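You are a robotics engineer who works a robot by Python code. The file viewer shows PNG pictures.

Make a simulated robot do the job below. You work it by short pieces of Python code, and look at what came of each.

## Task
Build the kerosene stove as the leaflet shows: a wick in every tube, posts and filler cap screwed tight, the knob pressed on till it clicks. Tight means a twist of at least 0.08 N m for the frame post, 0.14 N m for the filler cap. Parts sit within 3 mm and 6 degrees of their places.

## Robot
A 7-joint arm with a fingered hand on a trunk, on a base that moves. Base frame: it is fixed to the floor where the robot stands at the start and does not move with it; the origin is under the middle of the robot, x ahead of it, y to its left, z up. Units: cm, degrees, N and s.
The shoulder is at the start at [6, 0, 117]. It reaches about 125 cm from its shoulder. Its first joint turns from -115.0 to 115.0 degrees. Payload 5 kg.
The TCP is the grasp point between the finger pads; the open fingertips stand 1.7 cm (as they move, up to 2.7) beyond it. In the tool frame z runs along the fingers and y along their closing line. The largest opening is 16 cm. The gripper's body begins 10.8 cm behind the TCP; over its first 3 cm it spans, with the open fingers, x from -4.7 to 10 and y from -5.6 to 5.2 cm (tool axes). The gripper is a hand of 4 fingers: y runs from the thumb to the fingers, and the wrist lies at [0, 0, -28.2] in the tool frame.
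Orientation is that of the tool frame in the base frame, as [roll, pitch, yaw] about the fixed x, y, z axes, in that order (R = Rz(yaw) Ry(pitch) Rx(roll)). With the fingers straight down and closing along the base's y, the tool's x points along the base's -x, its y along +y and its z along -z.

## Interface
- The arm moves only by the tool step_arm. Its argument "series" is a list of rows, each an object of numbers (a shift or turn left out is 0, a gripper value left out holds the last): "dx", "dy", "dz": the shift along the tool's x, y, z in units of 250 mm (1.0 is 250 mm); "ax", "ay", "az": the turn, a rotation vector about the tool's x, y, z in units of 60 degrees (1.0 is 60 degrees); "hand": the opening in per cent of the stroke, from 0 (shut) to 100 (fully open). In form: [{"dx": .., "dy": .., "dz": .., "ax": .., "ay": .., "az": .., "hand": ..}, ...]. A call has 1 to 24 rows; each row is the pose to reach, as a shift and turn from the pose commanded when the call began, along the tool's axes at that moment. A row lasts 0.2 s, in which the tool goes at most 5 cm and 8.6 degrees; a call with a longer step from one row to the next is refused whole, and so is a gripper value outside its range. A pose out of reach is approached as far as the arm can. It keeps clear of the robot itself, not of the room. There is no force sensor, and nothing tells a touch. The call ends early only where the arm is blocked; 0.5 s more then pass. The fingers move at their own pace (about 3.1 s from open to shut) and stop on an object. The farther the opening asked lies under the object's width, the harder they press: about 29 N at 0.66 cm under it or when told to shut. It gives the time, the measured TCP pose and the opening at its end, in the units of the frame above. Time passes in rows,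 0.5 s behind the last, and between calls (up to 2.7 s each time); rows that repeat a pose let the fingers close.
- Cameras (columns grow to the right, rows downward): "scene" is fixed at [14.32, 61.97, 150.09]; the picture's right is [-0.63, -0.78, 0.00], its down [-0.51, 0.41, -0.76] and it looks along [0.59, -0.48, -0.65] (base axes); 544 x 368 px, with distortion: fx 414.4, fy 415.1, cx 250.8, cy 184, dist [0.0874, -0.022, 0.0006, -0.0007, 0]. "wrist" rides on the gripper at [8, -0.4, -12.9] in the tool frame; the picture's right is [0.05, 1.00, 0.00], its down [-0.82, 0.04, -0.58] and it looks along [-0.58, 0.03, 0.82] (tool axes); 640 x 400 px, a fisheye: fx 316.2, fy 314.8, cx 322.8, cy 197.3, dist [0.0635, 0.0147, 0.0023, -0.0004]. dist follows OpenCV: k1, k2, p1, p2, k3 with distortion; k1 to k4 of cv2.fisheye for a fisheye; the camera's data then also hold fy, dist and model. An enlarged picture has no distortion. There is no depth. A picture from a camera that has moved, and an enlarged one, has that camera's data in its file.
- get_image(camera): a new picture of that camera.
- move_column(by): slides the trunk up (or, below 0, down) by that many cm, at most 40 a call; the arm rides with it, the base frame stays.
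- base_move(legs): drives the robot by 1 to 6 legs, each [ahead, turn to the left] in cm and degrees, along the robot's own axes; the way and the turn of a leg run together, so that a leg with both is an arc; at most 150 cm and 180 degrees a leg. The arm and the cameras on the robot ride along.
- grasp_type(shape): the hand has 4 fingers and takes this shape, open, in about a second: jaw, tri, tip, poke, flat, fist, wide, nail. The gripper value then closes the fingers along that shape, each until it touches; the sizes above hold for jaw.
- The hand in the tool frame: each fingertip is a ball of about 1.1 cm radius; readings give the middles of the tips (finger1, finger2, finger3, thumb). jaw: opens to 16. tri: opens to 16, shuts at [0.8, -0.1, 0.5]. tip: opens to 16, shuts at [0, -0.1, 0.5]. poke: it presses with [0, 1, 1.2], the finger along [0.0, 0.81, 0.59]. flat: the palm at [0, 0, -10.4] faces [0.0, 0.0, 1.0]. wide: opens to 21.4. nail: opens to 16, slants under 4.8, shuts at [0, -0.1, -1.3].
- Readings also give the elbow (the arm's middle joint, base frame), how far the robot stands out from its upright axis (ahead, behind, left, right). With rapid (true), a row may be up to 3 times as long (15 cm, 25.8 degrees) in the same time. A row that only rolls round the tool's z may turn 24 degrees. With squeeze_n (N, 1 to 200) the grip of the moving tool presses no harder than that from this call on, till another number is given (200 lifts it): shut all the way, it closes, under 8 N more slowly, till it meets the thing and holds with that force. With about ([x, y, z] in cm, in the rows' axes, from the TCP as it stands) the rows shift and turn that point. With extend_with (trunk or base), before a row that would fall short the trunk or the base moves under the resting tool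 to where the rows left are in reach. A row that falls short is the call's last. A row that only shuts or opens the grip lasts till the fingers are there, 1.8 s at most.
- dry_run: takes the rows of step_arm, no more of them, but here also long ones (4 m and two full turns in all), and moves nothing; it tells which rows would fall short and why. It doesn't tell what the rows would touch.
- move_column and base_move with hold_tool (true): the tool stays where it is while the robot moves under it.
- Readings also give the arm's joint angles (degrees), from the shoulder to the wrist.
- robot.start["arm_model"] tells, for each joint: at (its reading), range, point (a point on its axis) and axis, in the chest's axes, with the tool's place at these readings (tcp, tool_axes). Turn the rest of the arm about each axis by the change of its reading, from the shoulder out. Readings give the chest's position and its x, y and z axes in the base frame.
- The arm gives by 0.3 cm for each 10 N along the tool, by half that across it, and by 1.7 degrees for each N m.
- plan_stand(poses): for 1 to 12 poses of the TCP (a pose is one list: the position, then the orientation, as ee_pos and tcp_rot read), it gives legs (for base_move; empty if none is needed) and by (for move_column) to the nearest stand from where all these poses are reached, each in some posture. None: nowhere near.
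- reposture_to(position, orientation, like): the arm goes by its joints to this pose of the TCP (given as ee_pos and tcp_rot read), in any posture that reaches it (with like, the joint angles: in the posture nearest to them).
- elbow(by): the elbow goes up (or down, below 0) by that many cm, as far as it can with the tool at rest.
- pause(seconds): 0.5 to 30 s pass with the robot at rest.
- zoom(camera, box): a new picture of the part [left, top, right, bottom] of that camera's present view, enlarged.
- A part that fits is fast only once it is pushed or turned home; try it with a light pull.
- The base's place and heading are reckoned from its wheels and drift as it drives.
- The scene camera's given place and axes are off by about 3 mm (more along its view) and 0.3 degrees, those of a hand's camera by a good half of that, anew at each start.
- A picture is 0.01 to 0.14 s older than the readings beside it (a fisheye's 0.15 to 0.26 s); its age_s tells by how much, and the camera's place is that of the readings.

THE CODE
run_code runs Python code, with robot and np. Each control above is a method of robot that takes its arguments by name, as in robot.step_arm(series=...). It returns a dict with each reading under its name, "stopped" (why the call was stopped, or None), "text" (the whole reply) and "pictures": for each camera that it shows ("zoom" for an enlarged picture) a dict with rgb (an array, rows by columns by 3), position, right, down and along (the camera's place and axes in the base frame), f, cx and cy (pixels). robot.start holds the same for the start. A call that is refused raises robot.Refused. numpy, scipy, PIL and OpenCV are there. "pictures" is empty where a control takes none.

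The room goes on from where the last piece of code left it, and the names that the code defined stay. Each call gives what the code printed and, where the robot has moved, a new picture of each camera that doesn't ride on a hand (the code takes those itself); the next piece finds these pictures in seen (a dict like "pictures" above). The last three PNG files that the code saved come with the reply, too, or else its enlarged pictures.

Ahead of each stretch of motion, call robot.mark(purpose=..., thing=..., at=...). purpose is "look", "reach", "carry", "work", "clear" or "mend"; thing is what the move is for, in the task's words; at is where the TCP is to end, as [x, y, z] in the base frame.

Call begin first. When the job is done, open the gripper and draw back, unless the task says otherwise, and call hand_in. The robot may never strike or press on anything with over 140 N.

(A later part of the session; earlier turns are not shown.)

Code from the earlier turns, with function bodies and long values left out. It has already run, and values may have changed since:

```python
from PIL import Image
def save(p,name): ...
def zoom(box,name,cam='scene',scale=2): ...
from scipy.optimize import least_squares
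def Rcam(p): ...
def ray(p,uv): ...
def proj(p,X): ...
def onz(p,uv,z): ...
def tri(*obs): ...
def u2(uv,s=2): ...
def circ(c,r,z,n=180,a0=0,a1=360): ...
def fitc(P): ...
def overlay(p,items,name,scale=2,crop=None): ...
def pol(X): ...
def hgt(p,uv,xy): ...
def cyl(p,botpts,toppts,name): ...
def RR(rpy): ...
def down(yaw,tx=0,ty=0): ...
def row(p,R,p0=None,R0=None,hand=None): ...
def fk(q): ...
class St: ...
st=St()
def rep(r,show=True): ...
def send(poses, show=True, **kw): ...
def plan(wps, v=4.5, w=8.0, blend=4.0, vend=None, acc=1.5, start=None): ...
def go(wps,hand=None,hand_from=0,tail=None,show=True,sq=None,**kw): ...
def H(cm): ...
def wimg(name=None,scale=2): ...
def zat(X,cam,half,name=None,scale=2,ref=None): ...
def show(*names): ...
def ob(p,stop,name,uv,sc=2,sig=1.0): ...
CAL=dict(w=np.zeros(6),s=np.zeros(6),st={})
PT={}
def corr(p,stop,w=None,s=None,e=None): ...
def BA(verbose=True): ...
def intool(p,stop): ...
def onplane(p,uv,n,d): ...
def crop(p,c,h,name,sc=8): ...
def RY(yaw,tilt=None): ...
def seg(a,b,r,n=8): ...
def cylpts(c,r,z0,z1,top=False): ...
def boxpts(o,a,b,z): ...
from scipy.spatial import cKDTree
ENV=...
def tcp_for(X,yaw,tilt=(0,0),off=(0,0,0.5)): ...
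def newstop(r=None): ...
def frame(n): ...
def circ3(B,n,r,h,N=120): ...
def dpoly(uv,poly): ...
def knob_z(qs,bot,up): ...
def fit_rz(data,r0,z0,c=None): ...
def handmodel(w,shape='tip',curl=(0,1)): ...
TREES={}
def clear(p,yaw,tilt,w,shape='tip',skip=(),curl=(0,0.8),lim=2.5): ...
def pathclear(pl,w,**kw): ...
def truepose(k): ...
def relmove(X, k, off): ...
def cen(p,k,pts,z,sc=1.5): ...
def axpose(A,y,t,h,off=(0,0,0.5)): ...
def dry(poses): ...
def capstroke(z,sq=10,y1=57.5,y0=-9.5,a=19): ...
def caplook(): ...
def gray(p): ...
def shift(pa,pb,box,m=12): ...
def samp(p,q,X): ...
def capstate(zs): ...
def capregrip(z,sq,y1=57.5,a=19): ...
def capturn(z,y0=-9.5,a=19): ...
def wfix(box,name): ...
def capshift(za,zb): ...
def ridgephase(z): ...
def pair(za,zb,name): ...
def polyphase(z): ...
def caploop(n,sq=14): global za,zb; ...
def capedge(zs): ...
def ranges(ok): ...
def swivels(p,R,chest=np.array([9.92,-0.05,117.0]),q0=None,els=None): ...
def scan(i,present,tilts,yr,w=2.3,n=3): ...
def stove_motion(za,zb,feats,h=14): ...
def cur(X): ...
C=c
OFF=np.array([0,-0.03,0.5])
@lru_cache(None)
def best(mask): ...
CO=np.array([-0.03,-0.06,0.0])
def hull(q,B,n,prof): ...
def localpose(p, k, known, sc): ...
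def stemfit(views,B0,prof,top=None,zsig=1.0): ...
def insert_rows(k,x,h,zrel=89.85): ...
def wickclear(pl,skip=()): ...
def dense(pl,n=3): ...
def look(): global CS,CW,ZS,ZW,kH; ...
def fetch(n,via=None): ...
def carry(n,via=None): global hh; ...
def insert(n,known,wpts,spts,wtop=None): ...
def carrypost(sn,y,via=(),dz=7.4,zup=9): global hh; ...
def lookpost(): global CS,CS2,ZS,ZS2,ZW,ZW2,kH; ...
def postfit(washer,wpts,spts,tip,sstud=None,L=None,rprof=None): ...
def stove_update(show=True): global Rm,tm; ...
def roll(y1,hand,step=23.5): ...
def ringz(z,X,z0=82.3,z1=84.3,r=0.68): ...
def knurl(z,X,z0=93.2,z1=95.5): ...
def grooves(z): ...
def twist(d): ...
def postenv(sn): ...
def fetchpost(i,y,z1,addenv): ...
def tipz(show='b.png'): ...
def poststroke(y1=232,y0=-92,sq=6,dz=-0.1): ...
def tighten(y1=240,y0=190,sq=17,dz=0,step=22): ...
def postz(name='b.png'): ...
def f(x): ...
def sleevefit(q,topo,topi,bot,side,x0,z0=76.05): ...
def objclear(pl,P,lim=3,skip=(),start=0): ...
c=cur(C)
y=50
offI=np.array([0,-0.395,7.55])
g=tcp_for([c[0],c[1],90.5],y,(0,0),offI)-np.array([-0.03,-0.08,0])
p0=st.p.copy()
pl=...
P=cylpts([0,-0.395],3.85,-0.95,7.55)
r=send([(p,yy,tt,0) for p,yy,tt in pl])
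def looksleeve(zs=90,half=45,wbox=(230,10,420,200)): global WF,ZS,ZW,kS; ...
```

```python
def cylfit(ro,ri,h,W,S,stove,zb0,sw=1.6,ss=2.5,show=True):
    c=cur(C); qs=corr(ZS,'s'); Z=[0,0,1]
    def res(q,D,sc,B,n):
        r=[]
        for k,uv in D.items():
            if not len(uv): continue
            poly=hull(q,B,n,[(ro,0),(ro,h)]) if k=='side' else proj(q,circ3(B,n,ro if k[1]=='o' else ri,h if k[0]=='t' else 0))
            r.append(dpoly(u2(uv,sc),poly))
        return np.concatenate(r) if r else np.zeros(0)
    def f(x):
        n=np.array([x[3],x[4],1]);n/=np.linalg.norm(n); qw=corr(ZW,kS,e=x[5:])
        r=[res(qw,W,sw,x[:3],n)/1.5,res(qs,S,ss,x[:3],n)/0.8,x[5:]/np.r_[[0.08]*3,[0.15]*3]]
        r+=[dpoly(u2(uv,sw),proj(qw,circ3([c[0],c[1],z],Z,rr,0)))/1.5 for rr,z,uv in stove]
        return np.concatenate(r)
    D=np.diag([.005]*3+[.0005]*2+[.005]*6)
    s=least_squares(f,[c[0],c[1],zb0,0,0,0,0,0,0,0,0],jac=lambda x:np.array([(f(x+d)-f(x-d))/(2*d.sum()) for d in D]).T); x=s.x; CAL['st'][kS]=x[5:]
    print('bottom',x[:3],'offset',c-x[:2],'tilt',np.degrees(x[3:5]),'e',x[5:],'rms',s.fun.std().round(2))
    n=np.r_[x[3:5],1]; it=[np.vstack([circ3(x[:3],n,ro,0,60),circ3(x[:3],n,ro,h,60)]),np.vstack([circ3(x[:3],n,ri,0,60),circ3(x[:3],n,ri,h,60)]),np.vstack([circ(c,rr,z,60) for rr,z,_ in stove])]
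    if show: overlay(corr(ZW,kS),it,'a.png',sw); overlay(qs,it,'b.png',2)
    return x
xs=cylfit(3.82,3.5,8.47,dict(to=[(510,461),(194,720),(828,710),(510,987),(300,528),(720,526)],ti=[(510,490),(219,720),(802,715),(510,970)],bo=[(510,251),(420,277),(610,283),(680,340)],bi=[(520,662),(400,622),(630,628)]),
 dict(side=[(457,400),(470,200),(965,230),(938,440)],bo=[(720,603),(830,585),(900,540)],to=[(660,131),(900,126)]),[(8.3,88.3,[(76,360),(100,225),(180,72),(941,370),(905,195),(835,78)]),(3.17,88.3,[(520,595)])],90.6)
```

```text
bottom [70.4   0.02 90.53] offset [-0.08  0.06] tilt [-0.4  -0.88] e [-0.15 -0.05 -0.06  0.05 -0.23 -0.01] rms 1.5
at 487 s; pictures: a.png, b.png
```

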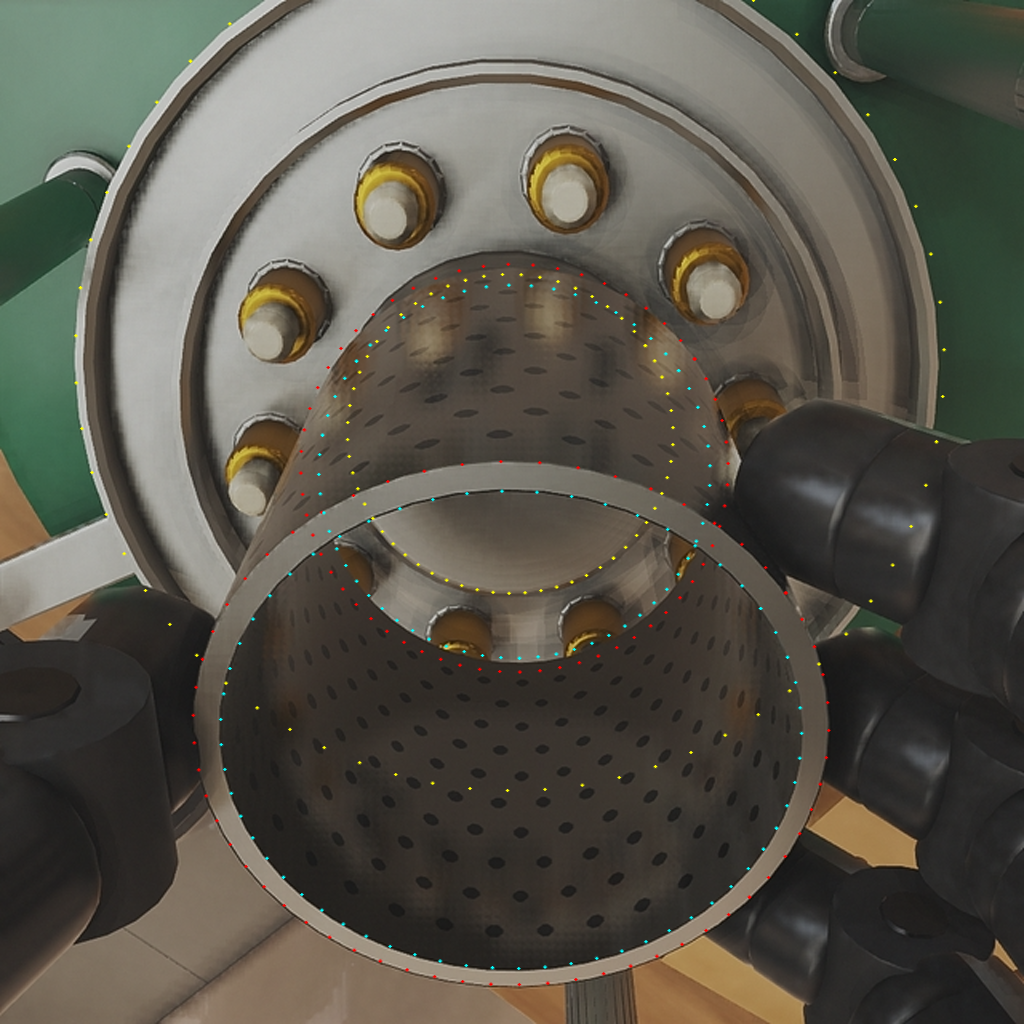

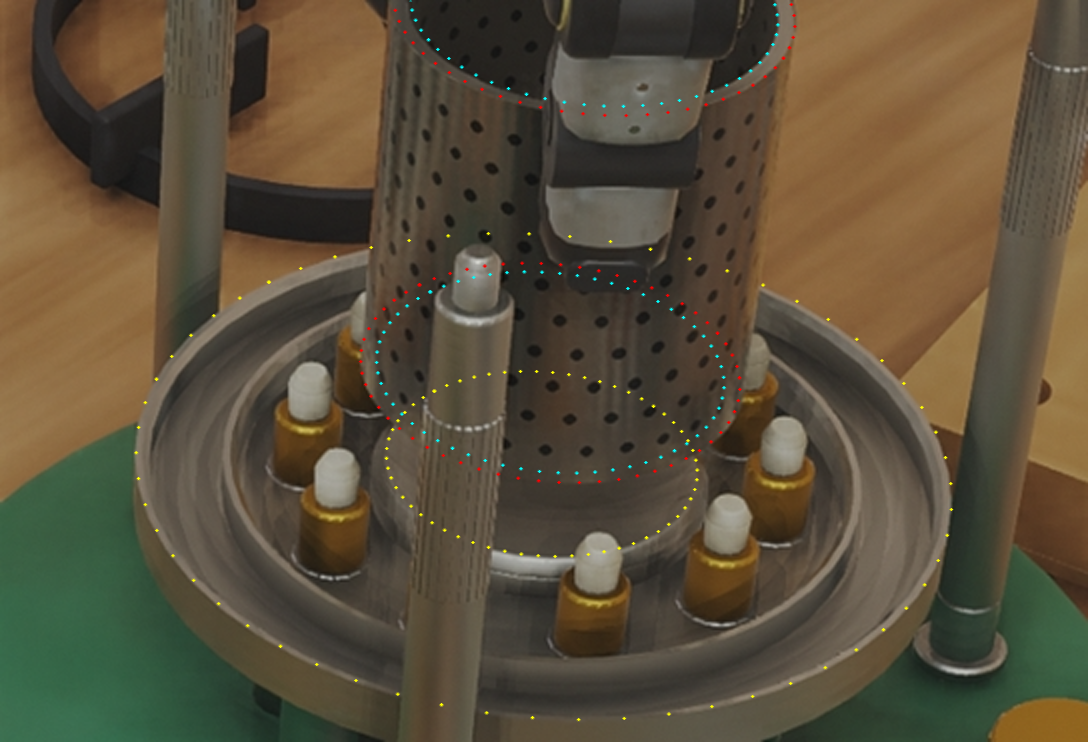

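```python
p0=st.p.copy(); d=np.array([-0.06,0.07]); z=np.zeros(2)
r=send([(p0+np.r_[d,-s_],50,z,0) for s_ in (0.6,1.4,2.0,2.45,2.8,3.05,3.2)]); print(r['fingertips'])
looksleeve(90,45,(200,20,440,260))
c=cur(C); it=[np.vstack([circ(c,3.82,87.4,60),circ(c,3.82,95.87,60)])]
overlay(corr(ZS,'s'),it,'b.png',2.5)
```

```text
t 489.0 pos [70.56, -0.06, 95.02] err [-0.03 -0.04  0.17] roterr [-0.08  0.06 -0.2 ] w 6.44 q [-30.5, 31.8, -37.1, 120.7, 31.5, 37.4, 11.8]  
[[2.94, 3.2, 0.59], [0.0, 4.29, 0.62], [-3.02, 3.34, 0.63], [-0.06, -5.04, 0.37]]
at 489 s; pictures: scene, a.png, b.png
```

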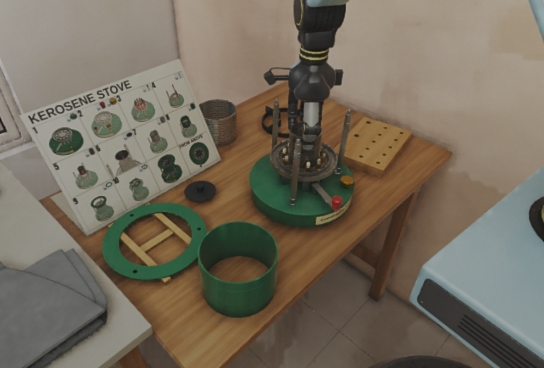

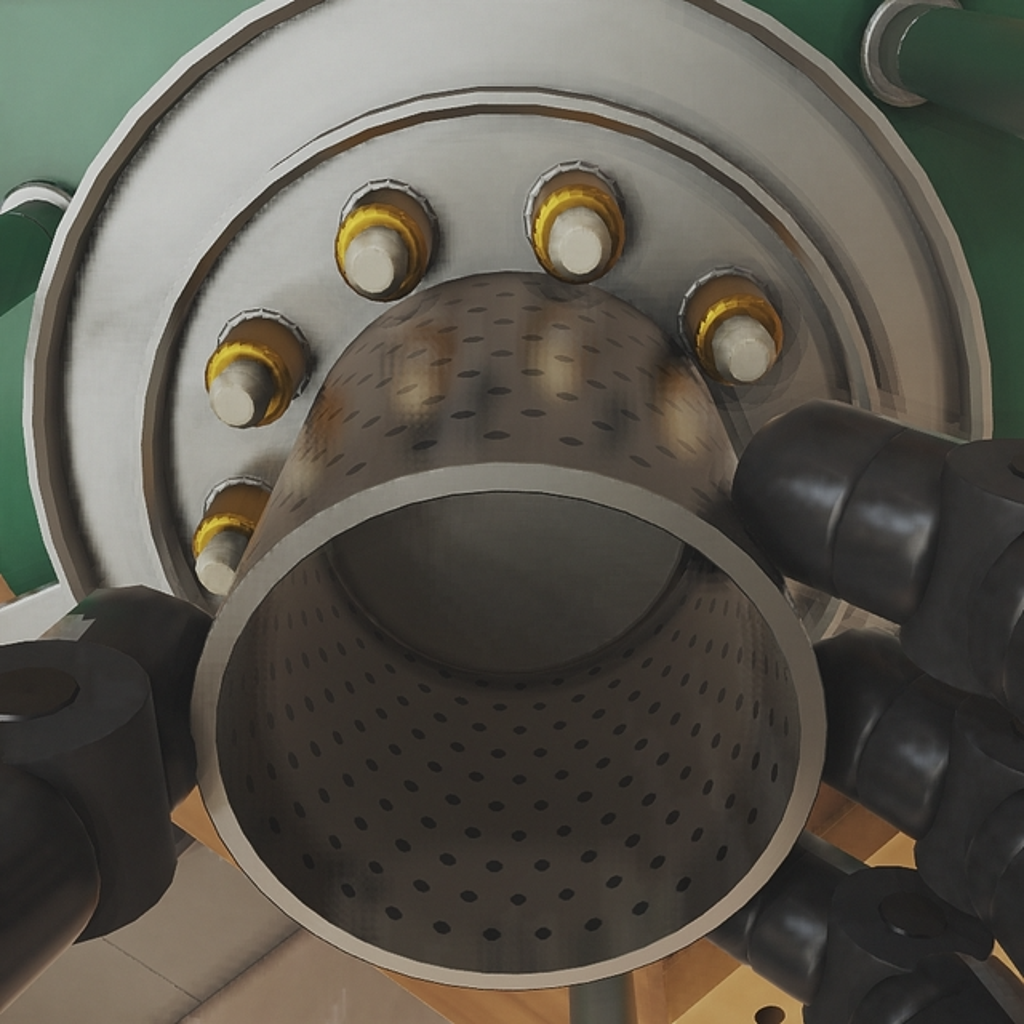

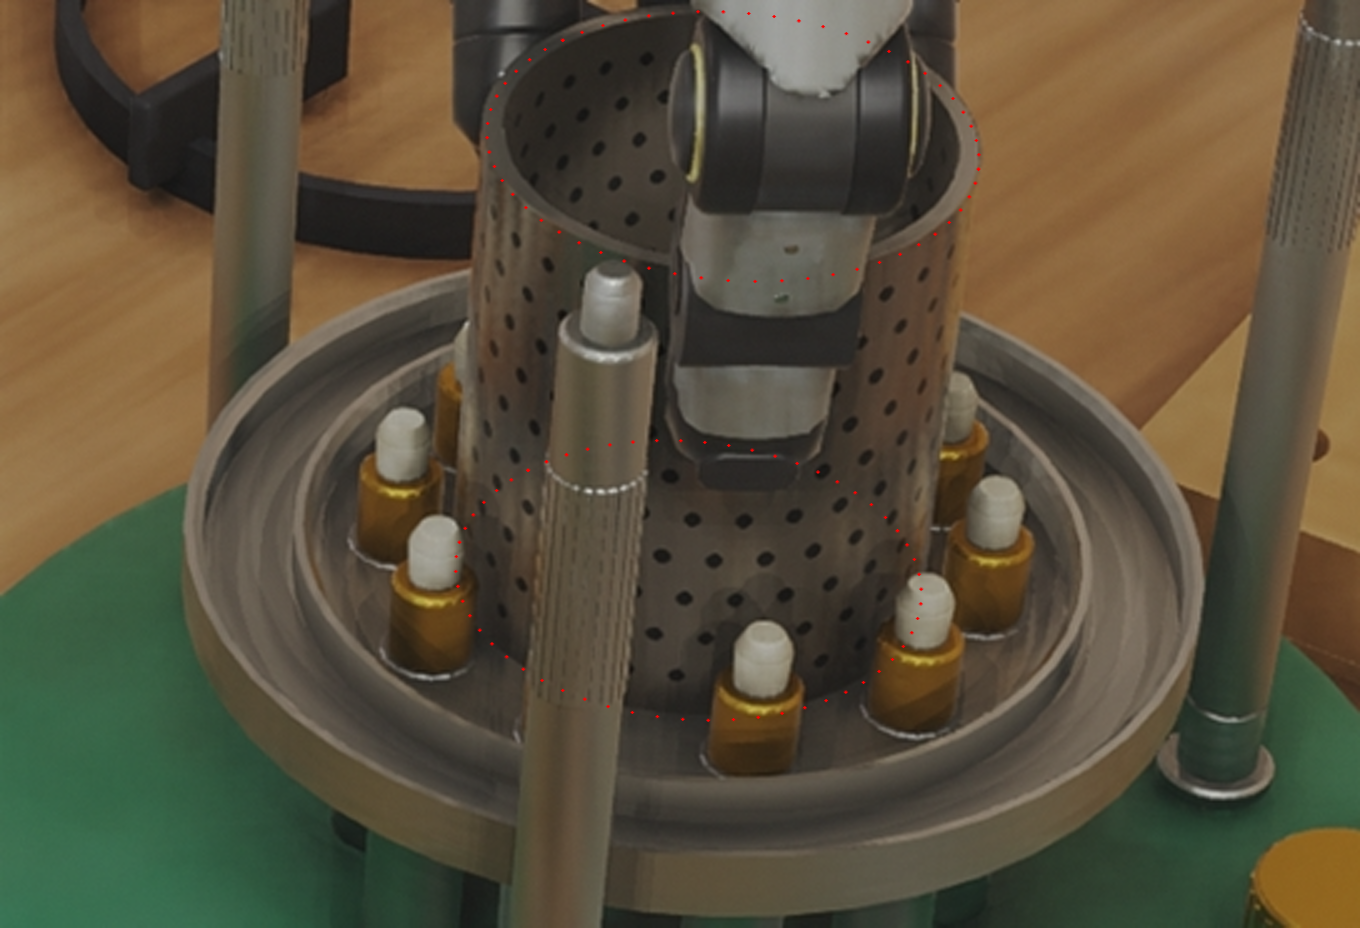

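```python
X=PT['spr']; print(X)
Zr=zat([X[0],X[1],77.5],'scene',45)
overlay(corr(Zr,'s'),[circ(X,4.15,77.0,60),circ(X,0.85,78.85,20),ENV['leaflet'][::3]],'a.png',2.5)
L=ENV['leaflet']; print(L.min(0),L.max(0),len(L))
for y in (-20,-10,0,10,20,170,186): print(y,clear([X[0],X[1],78.9],y,(0,0),3.5,'tip',lim=4),clear([X[0],X[1],88],y,(0,0),16,'tip',lim=4))
S0=robot.get_image(camera='scene')['pictures']['scene']; overlay(corr(S0,'s'),[L[::2]],'b.png',2.5)
```

```text
[86.95 20.77 78.77]
[91.18  8.2  76.  ] [107.88  51.23 103.39] 2684
-20 {'tank': -0.39, 'spr': 0.16} {}
-10 {'ring': 3.78, 'tank': 0.3, 'spr': 0.16, 'leaflet': 3.75} {}
0 {'ring': 3.48, 'tank': 1.62, 'spr': 0.16, 'leaflet': 3.57} {}
10 {'ring': 3.29, 'tank': 3.36, 'spr': 0.16, 'leaflet': 3.01} {}
20 {'ring': 3.19, 'spr': 0.16, 'leaflet': 1.46} {}
170 {'ring': 0.05, 'spr': 0.17, 'leaflet': 1.26} {}
186 {'ring': 0.05, 'spr': 0.16, 'leaflet': 3.79} {}
at 489 s; pictures: a.png, b.png
```

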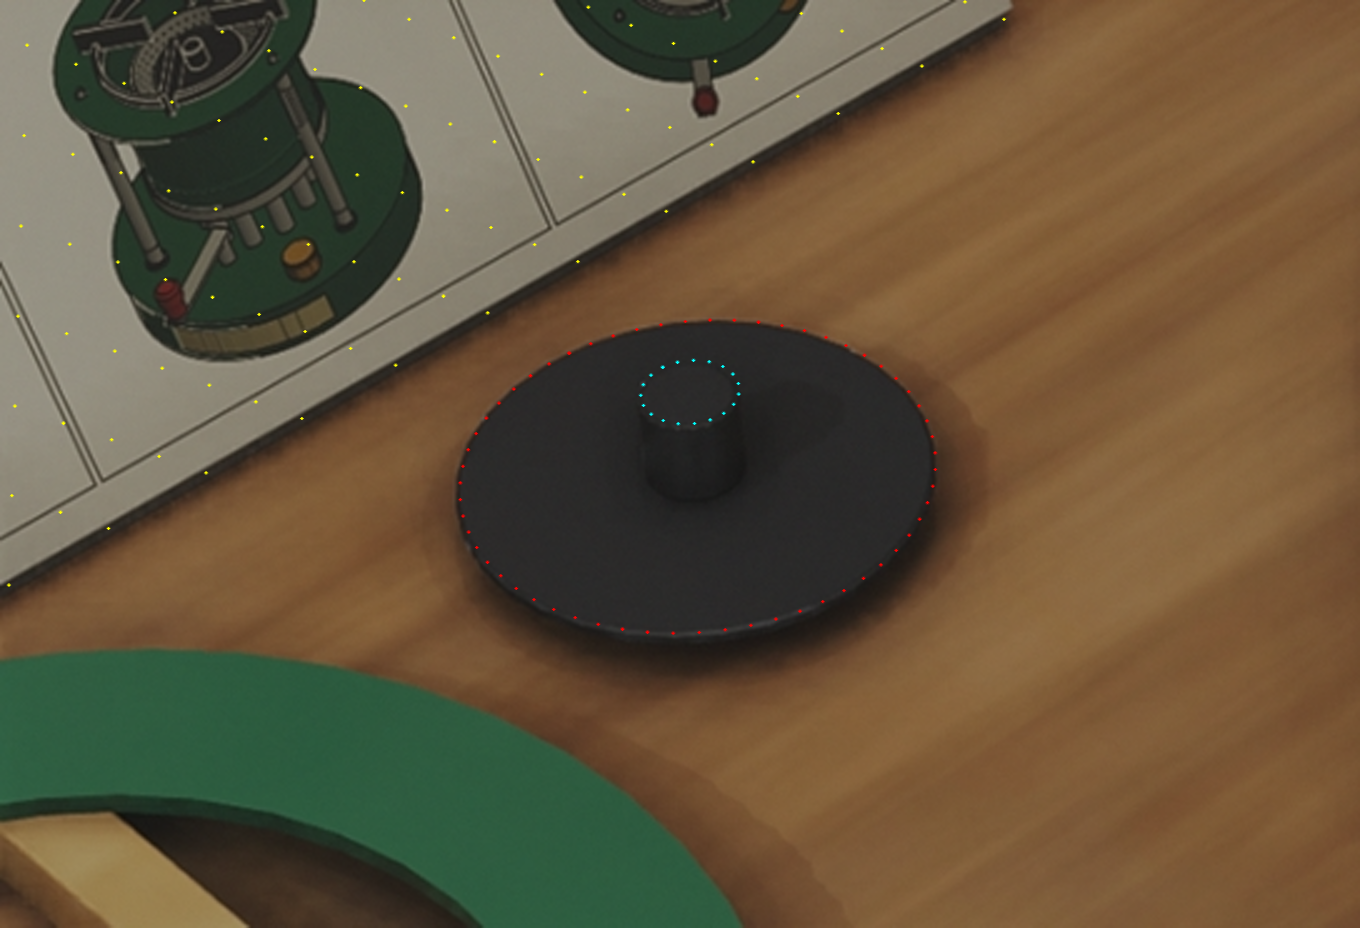

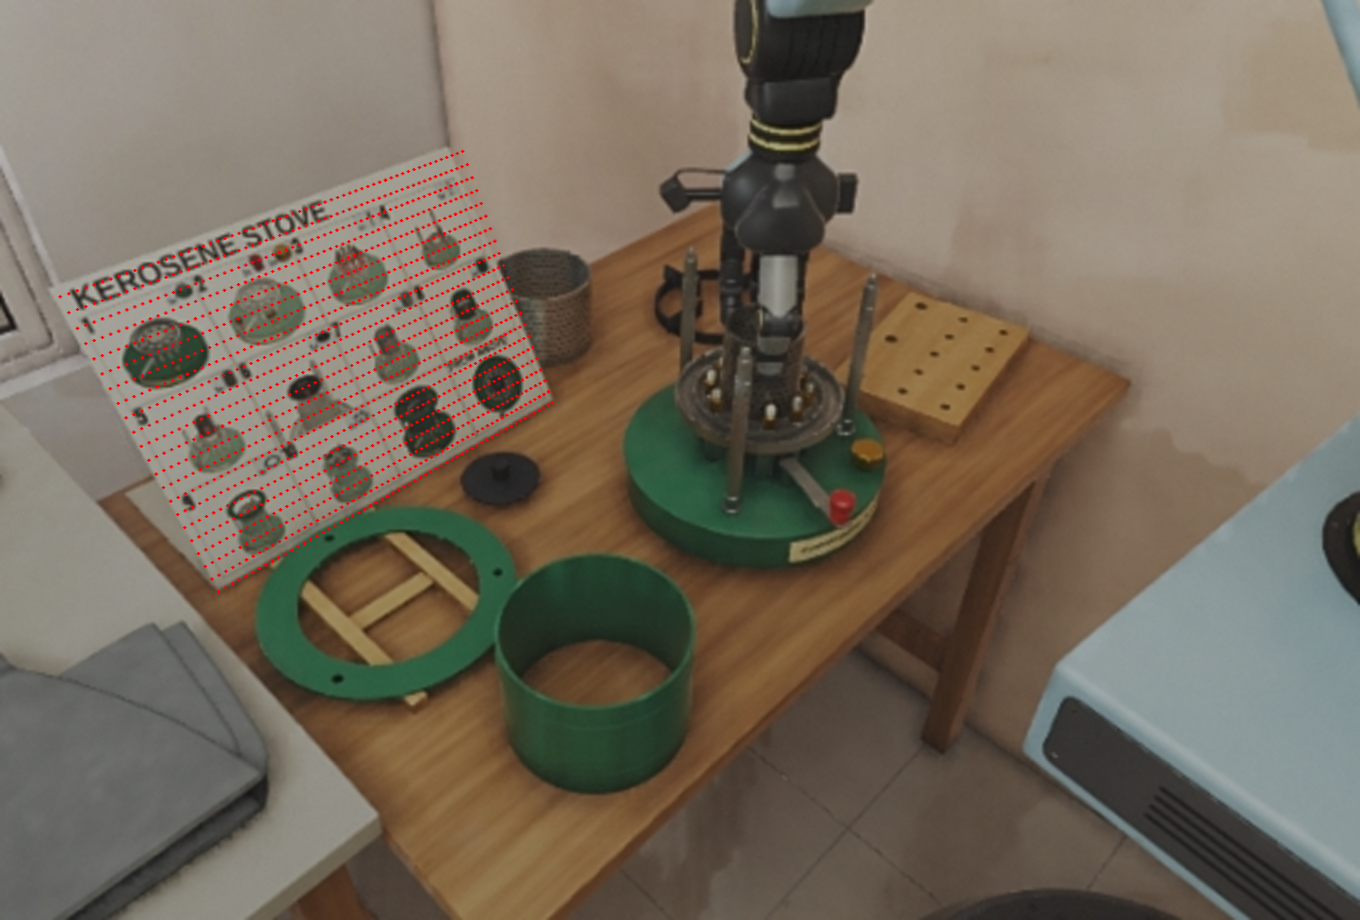

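```python
c=cur(C); ENV['innerS']=cylpts(c,3.82,87.4,95.9)
robot.mark(purpose='clear',thing='inner perforated sleeve',at=[72,3,103])
p0=st.p.copy(); o=H(10)
pl=plan([(p0+[0,0,7.0],50),(p0+[2.5,3.5,8.5],44)],blend=2.5,acc=1.5,vend=1.5)
print(pathclear(dense(pl),10.5,shape='jaw'),clear(pl[-1][0],44,(0,0),16,'tip',lim=4))
send([(p0,50,(0,0),o)]+[(p,yy,tt,o) for p,yy,tt in pl])
r=robot.grasp_type(shape='tip'); st.hand=100; rep(r)
Zs=zat([c[0],c[1],91],'scene',45); overlay(corr(Zs,'s'),[np.vstack([circ(c,3.82,87.4,60),circ(c,3.82,95.87,60)])],'b.png',2.5)
kA=newstop(); WA=wimg(); overlay(corr(WA,kA),[circ(X,4.15,77.0,40),circ(X,0.85,78.85,14),circ(c,3.82,95.87,60)],'a.png')
```

```text
{'PC': 1.44, 'PA': 2.15, 'innerS': 0.81} {'PC': 3.43, 'PA': 2.4}
t 491.9 pos [73.01, 3.41, 103.19] err [-0.08 -0.07 -0.16] roterr [-0.07  0.07 -0.  ] w 10.02 q [-38.4, 27.5, -43.1, 114.8, 25.2, 47.3, 26.9]  
t 492.8 pos [73.03, 3.44, 103.21] err [-0.06 -0.04 -0.14] roterr [0.  0.  0.1] w 15.84 q [-38.3, 27.4, -43.0, 114.9, 25.3, 47.2, 26.8]
at 493 s; pictures: scene, b.png, a.png
```

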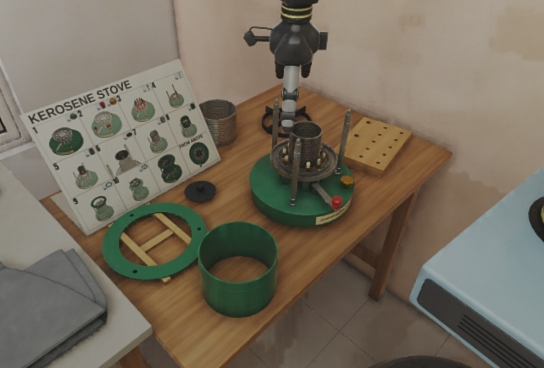

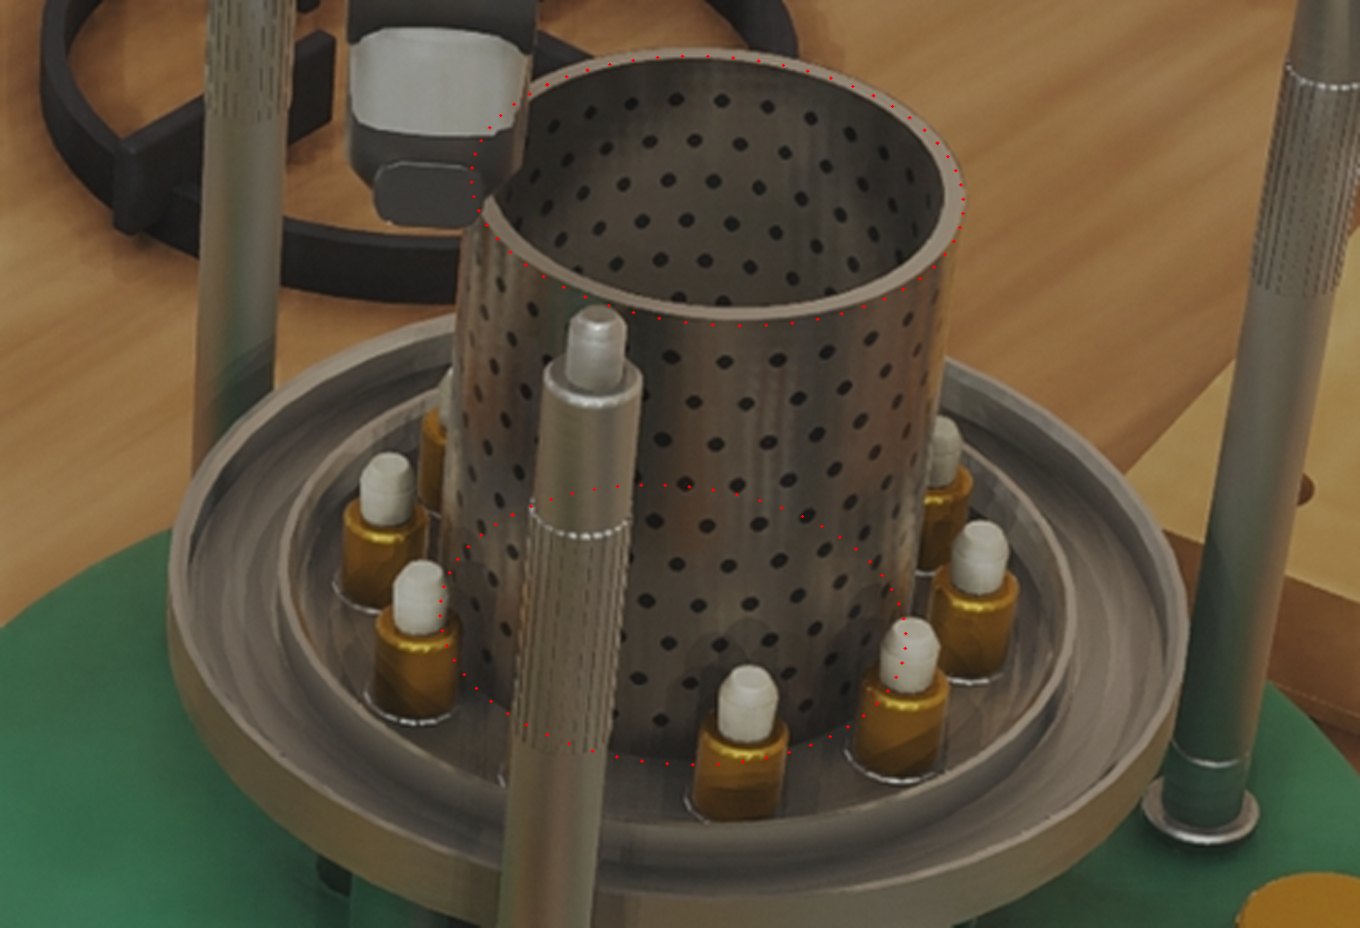

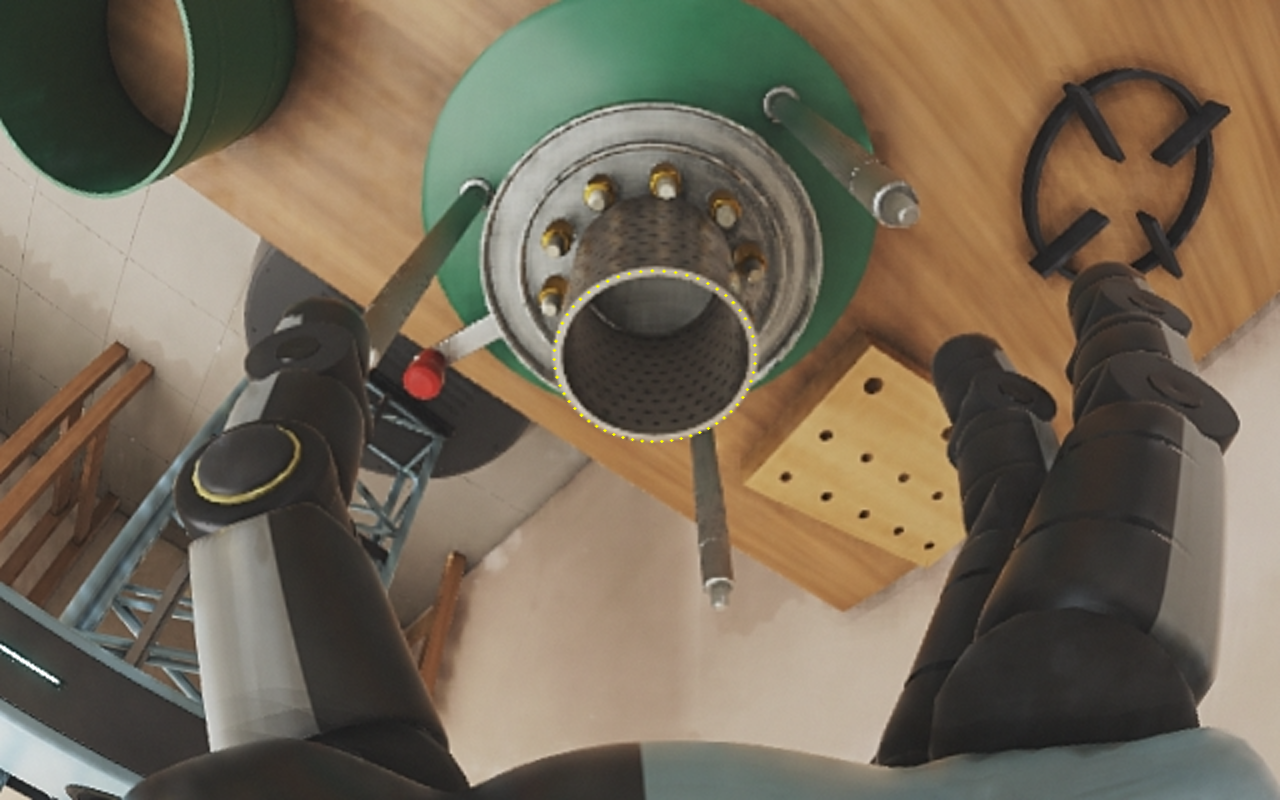

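```python
y=10; tl=np.array([0,-2.7]); X=PT['spr']
g=tcp_for([86.92,20.78,78.42],y,tl,OFF)-CO
pl=plan([(np.array([84,18,99]),18,tl*0.6),(g+[0,0,8],y,tl),(g,y,tl)],blend=[5,4],acc=1.5,vend=0.7,v=3.5)
n=len(pl); ws=[max(3.6,16-1.0*max(0,i-1)) for i in range(n)]
out={}
for (p,yy,tt),w in zip(pl,ws):
    for k,v in clear(p,yy,tt,w,'tip',lim=3).items(): out[k]=min(out.get(k,9),v)
print(n,ws[-1],out,g)
if min(v for k,v in out.items() if k!='spr')>1:
    robot.mark(purpose='reach',thing='spreader disc',at=g.tolist())
    r=send([(p,yy,tt,H(3.6)) for p,yy,tt in pl]); print(r['fingertips'])
    kP=newstop(); ZP=robot.zoom(camera='wrist',box=[230,100,410,280])['pictures']['zoom']
    overlay(corr(ZP,kP),[circ([86.92,20.78],4.15,77.0,60),circ([86.92,20.78],0.85,78.85,20),circ([86.92,20.78],0.85,77.0,20)],'a.png',1.5)
    Zr=zat([X[0],X[1],78.5],'scene',45,'b.png',2)
```

```text
14 4.0 {'PC': 0.5, 'spr': 0.05, 'ring': 2.73} [86.95 20.83 78.92]
at 493 s; pictures: none, as the robot has not moved
```

```python
pl=plan([(np.array([83.5,18.5,103.3]),20,tl*0.6),(g+[0,0,9],y,tl),(g,y,tl)],blend=[5,4],acc=1.5,vend=0.7,v=3.5)
n=len(pl); ws=[max(3.6,16-1.0*max(0,i-1)) for i in range(n)]
out={}
for (p,yy,tt),w in zip(dense(pl),np.repeat(ws,3)):
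    for k,v in clear(p,yy,tt,w,'tip',lim=3).items(): out[k]=min(out.get(k,9),v)
print(n,ws[-1],out,g)
if min(v for k,v in out.items() if k!='spr')>1:
    robot.mark(purpose='reach',thing='spreader disc',at=g.tolist())
    r=send([(p,yy,tt,H(3.6)) for p,yy,tt in pl]); print(r['fingertips'])
    kP=newstop(); ZP=robot.zoom(camera='wrist',box=[230,100,410,280])['pictures']['zoom']
    overlay(corr(ZP,kP),[circ([86.92,20.78],4.15,77.0,60),circ([86.92,20.78],0.85,78.85,20),circ([86.92,20.78],0.85,77.0,20)],'a.png',1.5)
    Zr=zat([X[0],X[1],78.5],'scene',45,'b.png',2)
```

```text
15 3.6 {'PA': 2.77, 'PC': 1.8, 'spr': 0.04} [86.95 20.83 78.92]
t 496.3 pos [86.99, 20.74, 79.17] err [ 0.04 -0.09  0.25] roterr [ 0.08  0.12 -0.  ] w 3.65 q [-41.5, 62.3, -37.0, 88.6, 44.6, 44.9, 66.7]  
[[3.01, 12.39, -1.44], [0.03, 2.79, 0.75], [-3.06, 12.3, -1.28], [-0.03, -3.08, 0.43]]
at 496 s; pictures: scene, a.png, b.png
```

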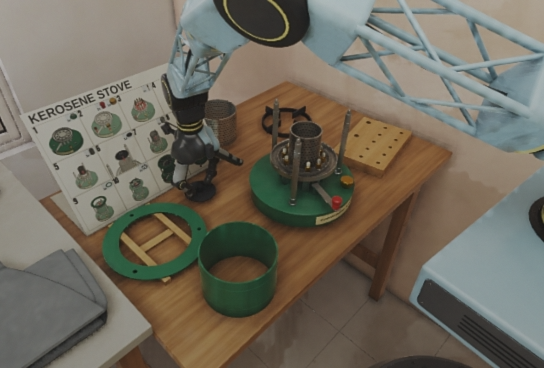

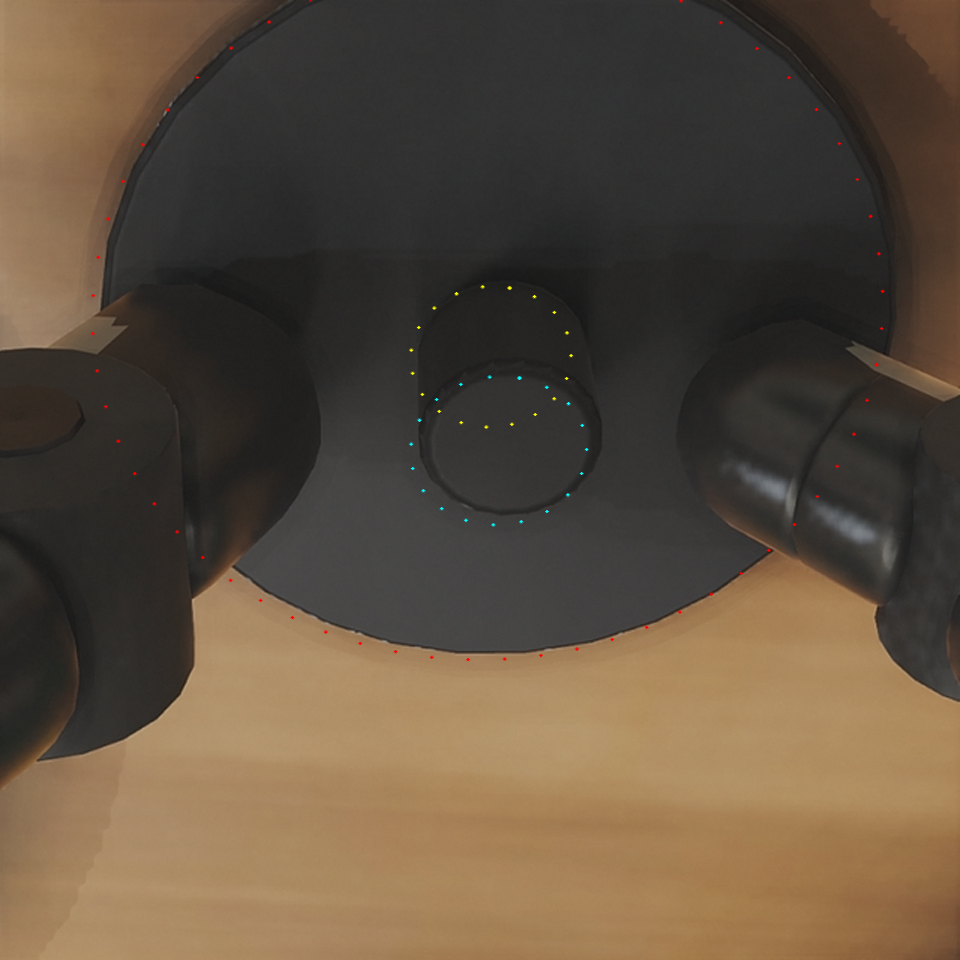

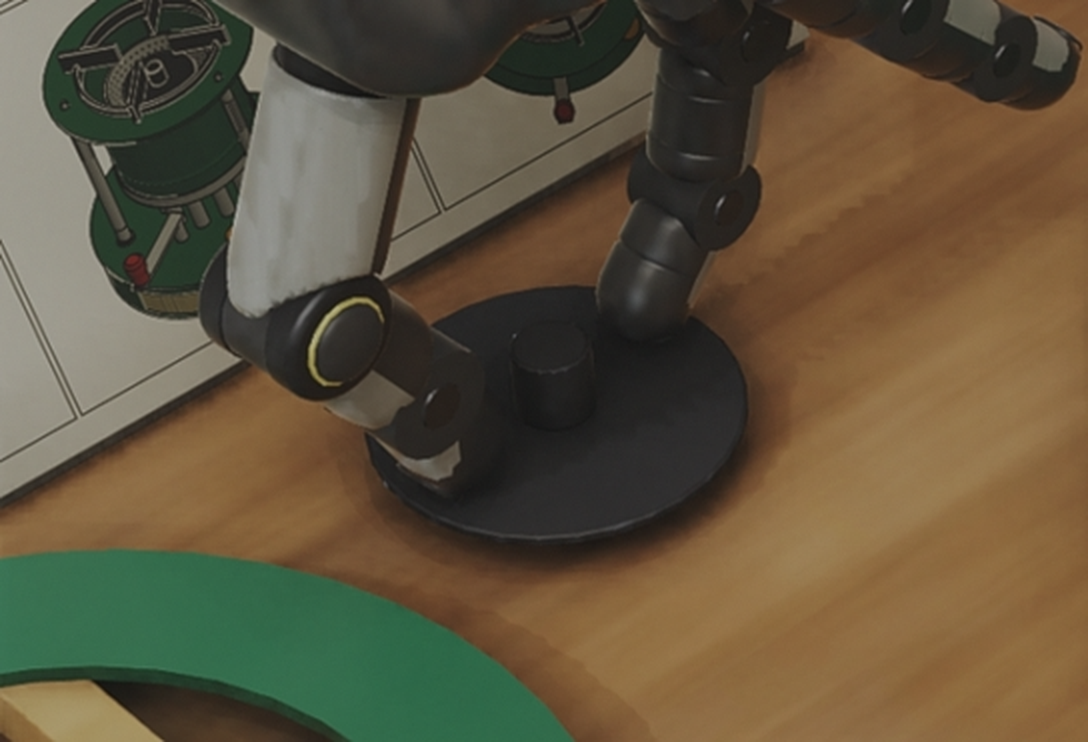

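```python
qw=corr(ZP,kP); qs=corr(Zr,'s')
def f(x): return np.r_[(proj(qw,x)[0]-u2([511,437],1.5))/3,proj(qs,x)[0]-u2([551,345],2)]
s=least_squares(f,[86.9,20.8,78.8]); p,R=truepose(kP); print(s.x,s.fun,R.inv().apply(s.x-p))
dw=u2([(104,290),(893,300),(490,652),(250,580),(750,568),(170,100),(830,90)],1.5); ds=u2([(365,440),(748,400),(560,539),(570,287),(450,522),(700,485)],2)
def f(x): return np.r_[dpoly(dw,proj(qw,circ3(x[:3],[0,0,1],x[3],0)))/3,dpoly(ds,proj(qs,circ3(x[:3],[0,0,1],x[3],0)))]
s=least_squares(f,[86.9,20.8,77,4.15],diff_step=1e-4); print(s.x,s.fun.std(),R.inv().apply(s.x[:3]-p)); SP=s.x
```

```text
[87.05 20.7  78.72] [-0.58 -0.34  0.57 -0.33] [0.05 0.03 0.45]
[87.05 20.72 76.89  4.19] 0.8750336464684619 [ 0.06 -0.07  2.28]
at 496 s; pictures: none, as the robot has not moved
```

```python
p0=st.p.copy(); g=p0+[0.04,-0.02,-0.48]
r=send([(g,y,tl,H(3.2)),(g,y,tl,0),(g,y,tl,0)],squeeze_n=5); print(r['fingertips'])
kP=newstop(); ZP=robot.zoom(camera='wrist',box=[230,100,410,280])['pictures']['zoom']
overlay(corr(ZP,kP),[circ(SP,4.19,76.89,60),circ(SP,0.85,78.72,20)],'a.png',1.5)
Zr=zat([X[0],X[1],78.5],'scene',45,'b.png',2)
```

```text
t 497.8 pos [87.1, 20.76, 78.97] err [ 0.11 -0.05  0.53] roterr [ 0.53 -0.11  0.  ] w 2.87 q [-41.0, 62.3, -36.6, 88.5, 44.8, 44.7, 66.4]  
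[[3.02, 10.24, 0.12], [0.01, 1.95, 0.53], [-3.07, 10.58, -0.12], [-0.04, -2.48, 0.14]]
at 498 s; pictures: scene, a.png, b.png
```

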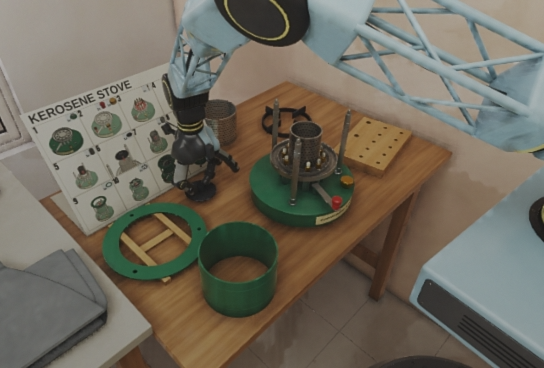

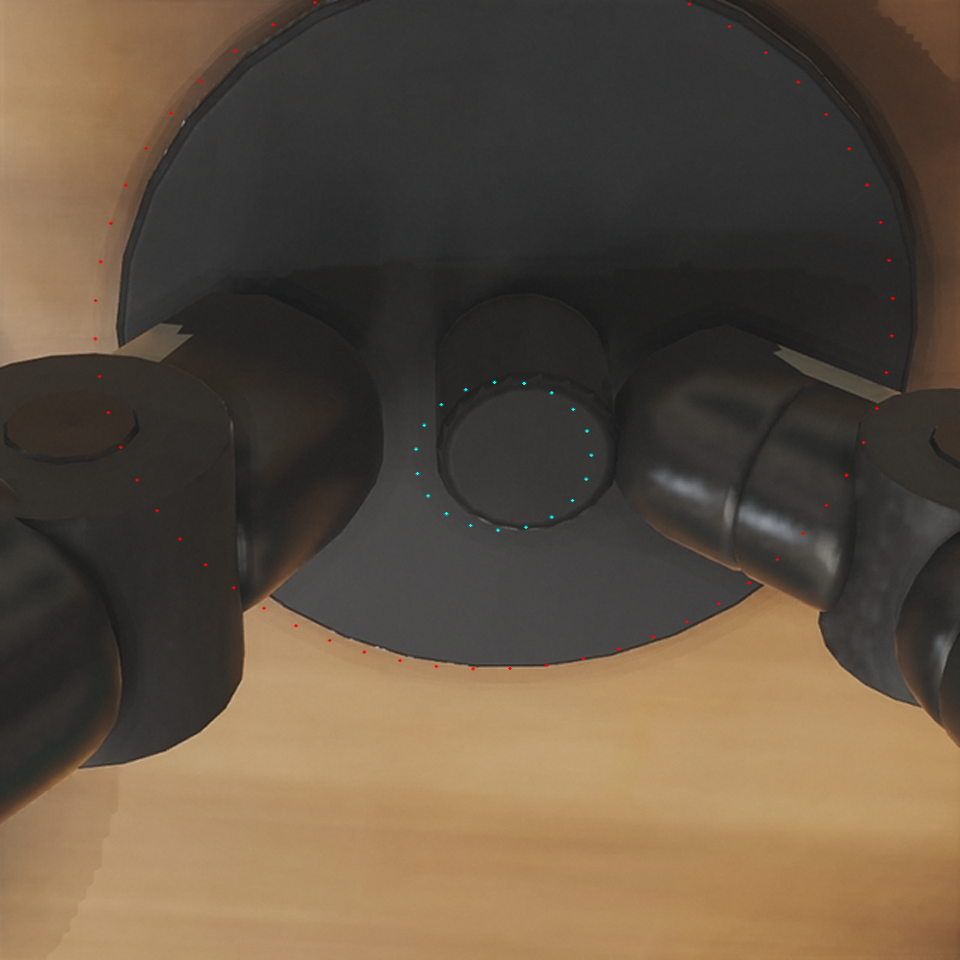

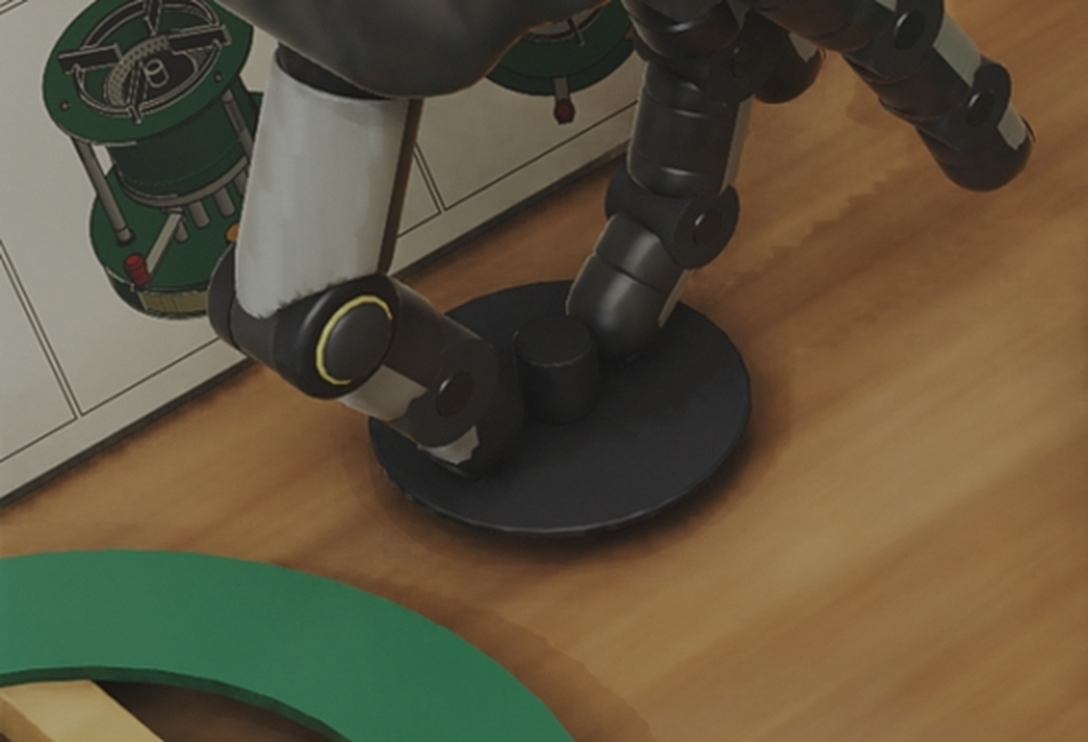

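```python
g=st.p+[0,-0.05,0.5]
r=send([(g,y,tl,0),(g,y,tl,0)],squeeze_n=5); print(r['fingertips'])
kP=newstop(); ZP=robot.zoom(camera='wrist',box=[230,100,410,280])['pictures']['zoom']
overlay(corr(ZP,kP),[circ(SP,4.19,76.89,60),circ(SP,0.85,78.72,20)],'a.png',1.5)
Zr=zat([X[0],X[1],78.5],'scene',45,'b.png',2)
```

```text
t 498.7 pos [87.07, 20.72, 78.88] err [ 0.08 -0.04 -0.06] roterr [ 0.02 -0.1   0.1 ] w 2.43 q [-41.3, 62.4, -37.0, 88.5, 44.5, 44.8, 66.8]  
[[2.94, 9.98, 0.26], [-0.01, 1.82, 0.4], [-3.04, 10.05, 0.17], [-0.04, -2.26, 0.19]]
at 499 s; pictures: scene, a.png, b.png
```

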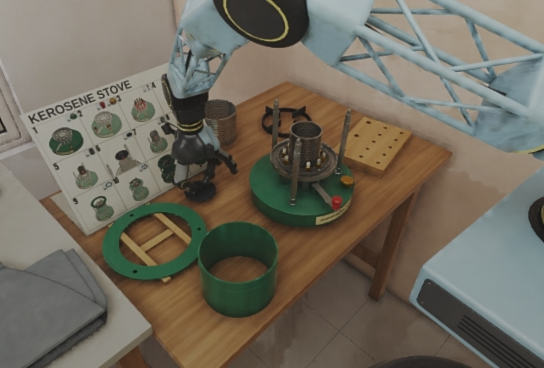

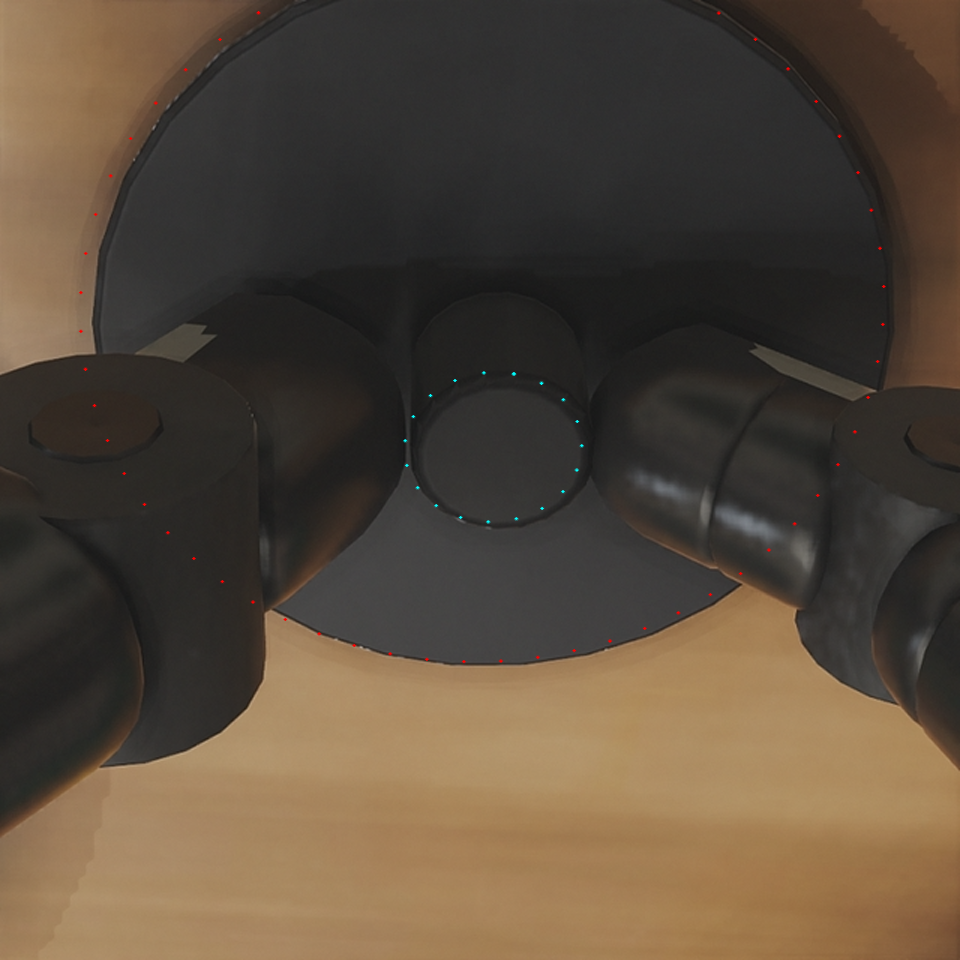

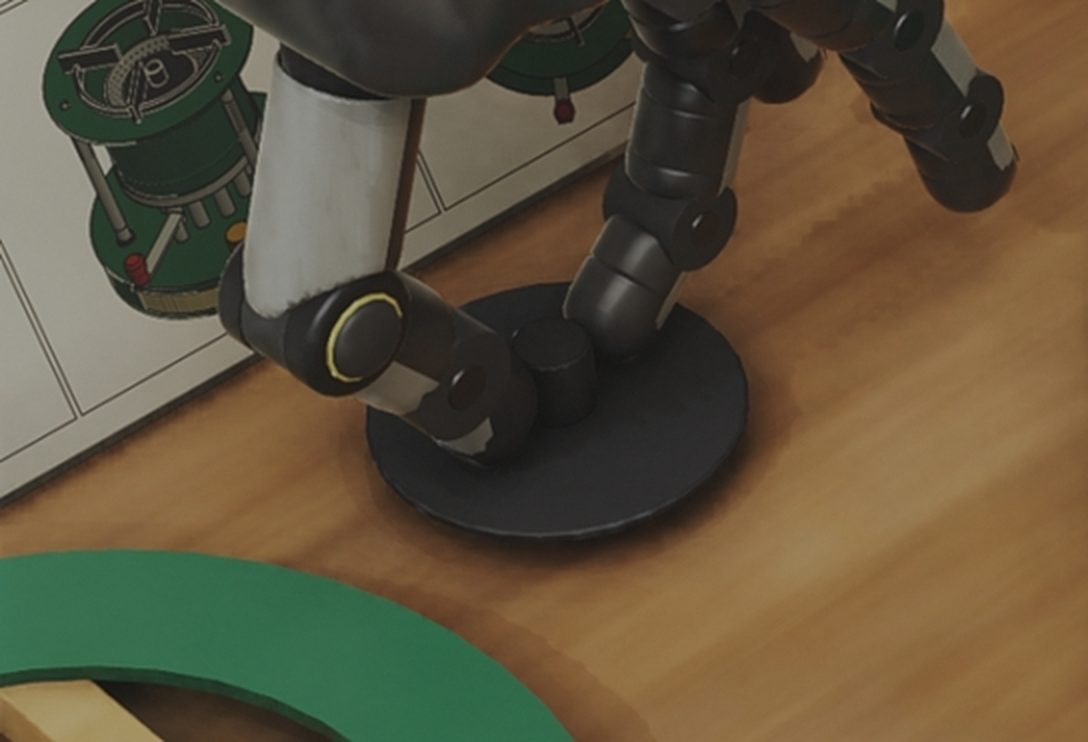

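```python
p0=st.p.copy(); robot.mark(purpose='carry',thing='spreader disc',at=[70.3,0.1,98.1])
r=send([(p0+[0,0,d],y,tl,0) for d in (0.15,0.25,0.35,0.8,1.6,2.8)],squeeze_n=6); print(r['fingertips'])
kP=newstop(); ZP=robot.zoom(camera='wrist',box=[230,100,410,280])['pictures']['zoom']
overlay(corr(ZP,kP),[circ(SP,4.19,76.89+2.6,60),circ(SP,0.85,78.72+2.6,20)],'a.png',1.5)
Zr=zat([X[0],X[1],80.5],'scene',45,'b.png',2)
```

```text
t 500.5 pos [87.12, 20.68, 81.79] err [ 0.13 -0.08  0.05] roterr [-0.08 -0.12  0.1 ] w 1.61 q [-42.5, 60.5, -38.8, 89.2, 44.0, 46.7, 66.9]  
[[2.99, 9.57, 0.34], [-0.01, 1.59, 0.54], [-3.03, 9.52, 0.36], [-0.04, -2.05, 0.41]]
at 501 s; pictures: scene, a.png, b.png
```

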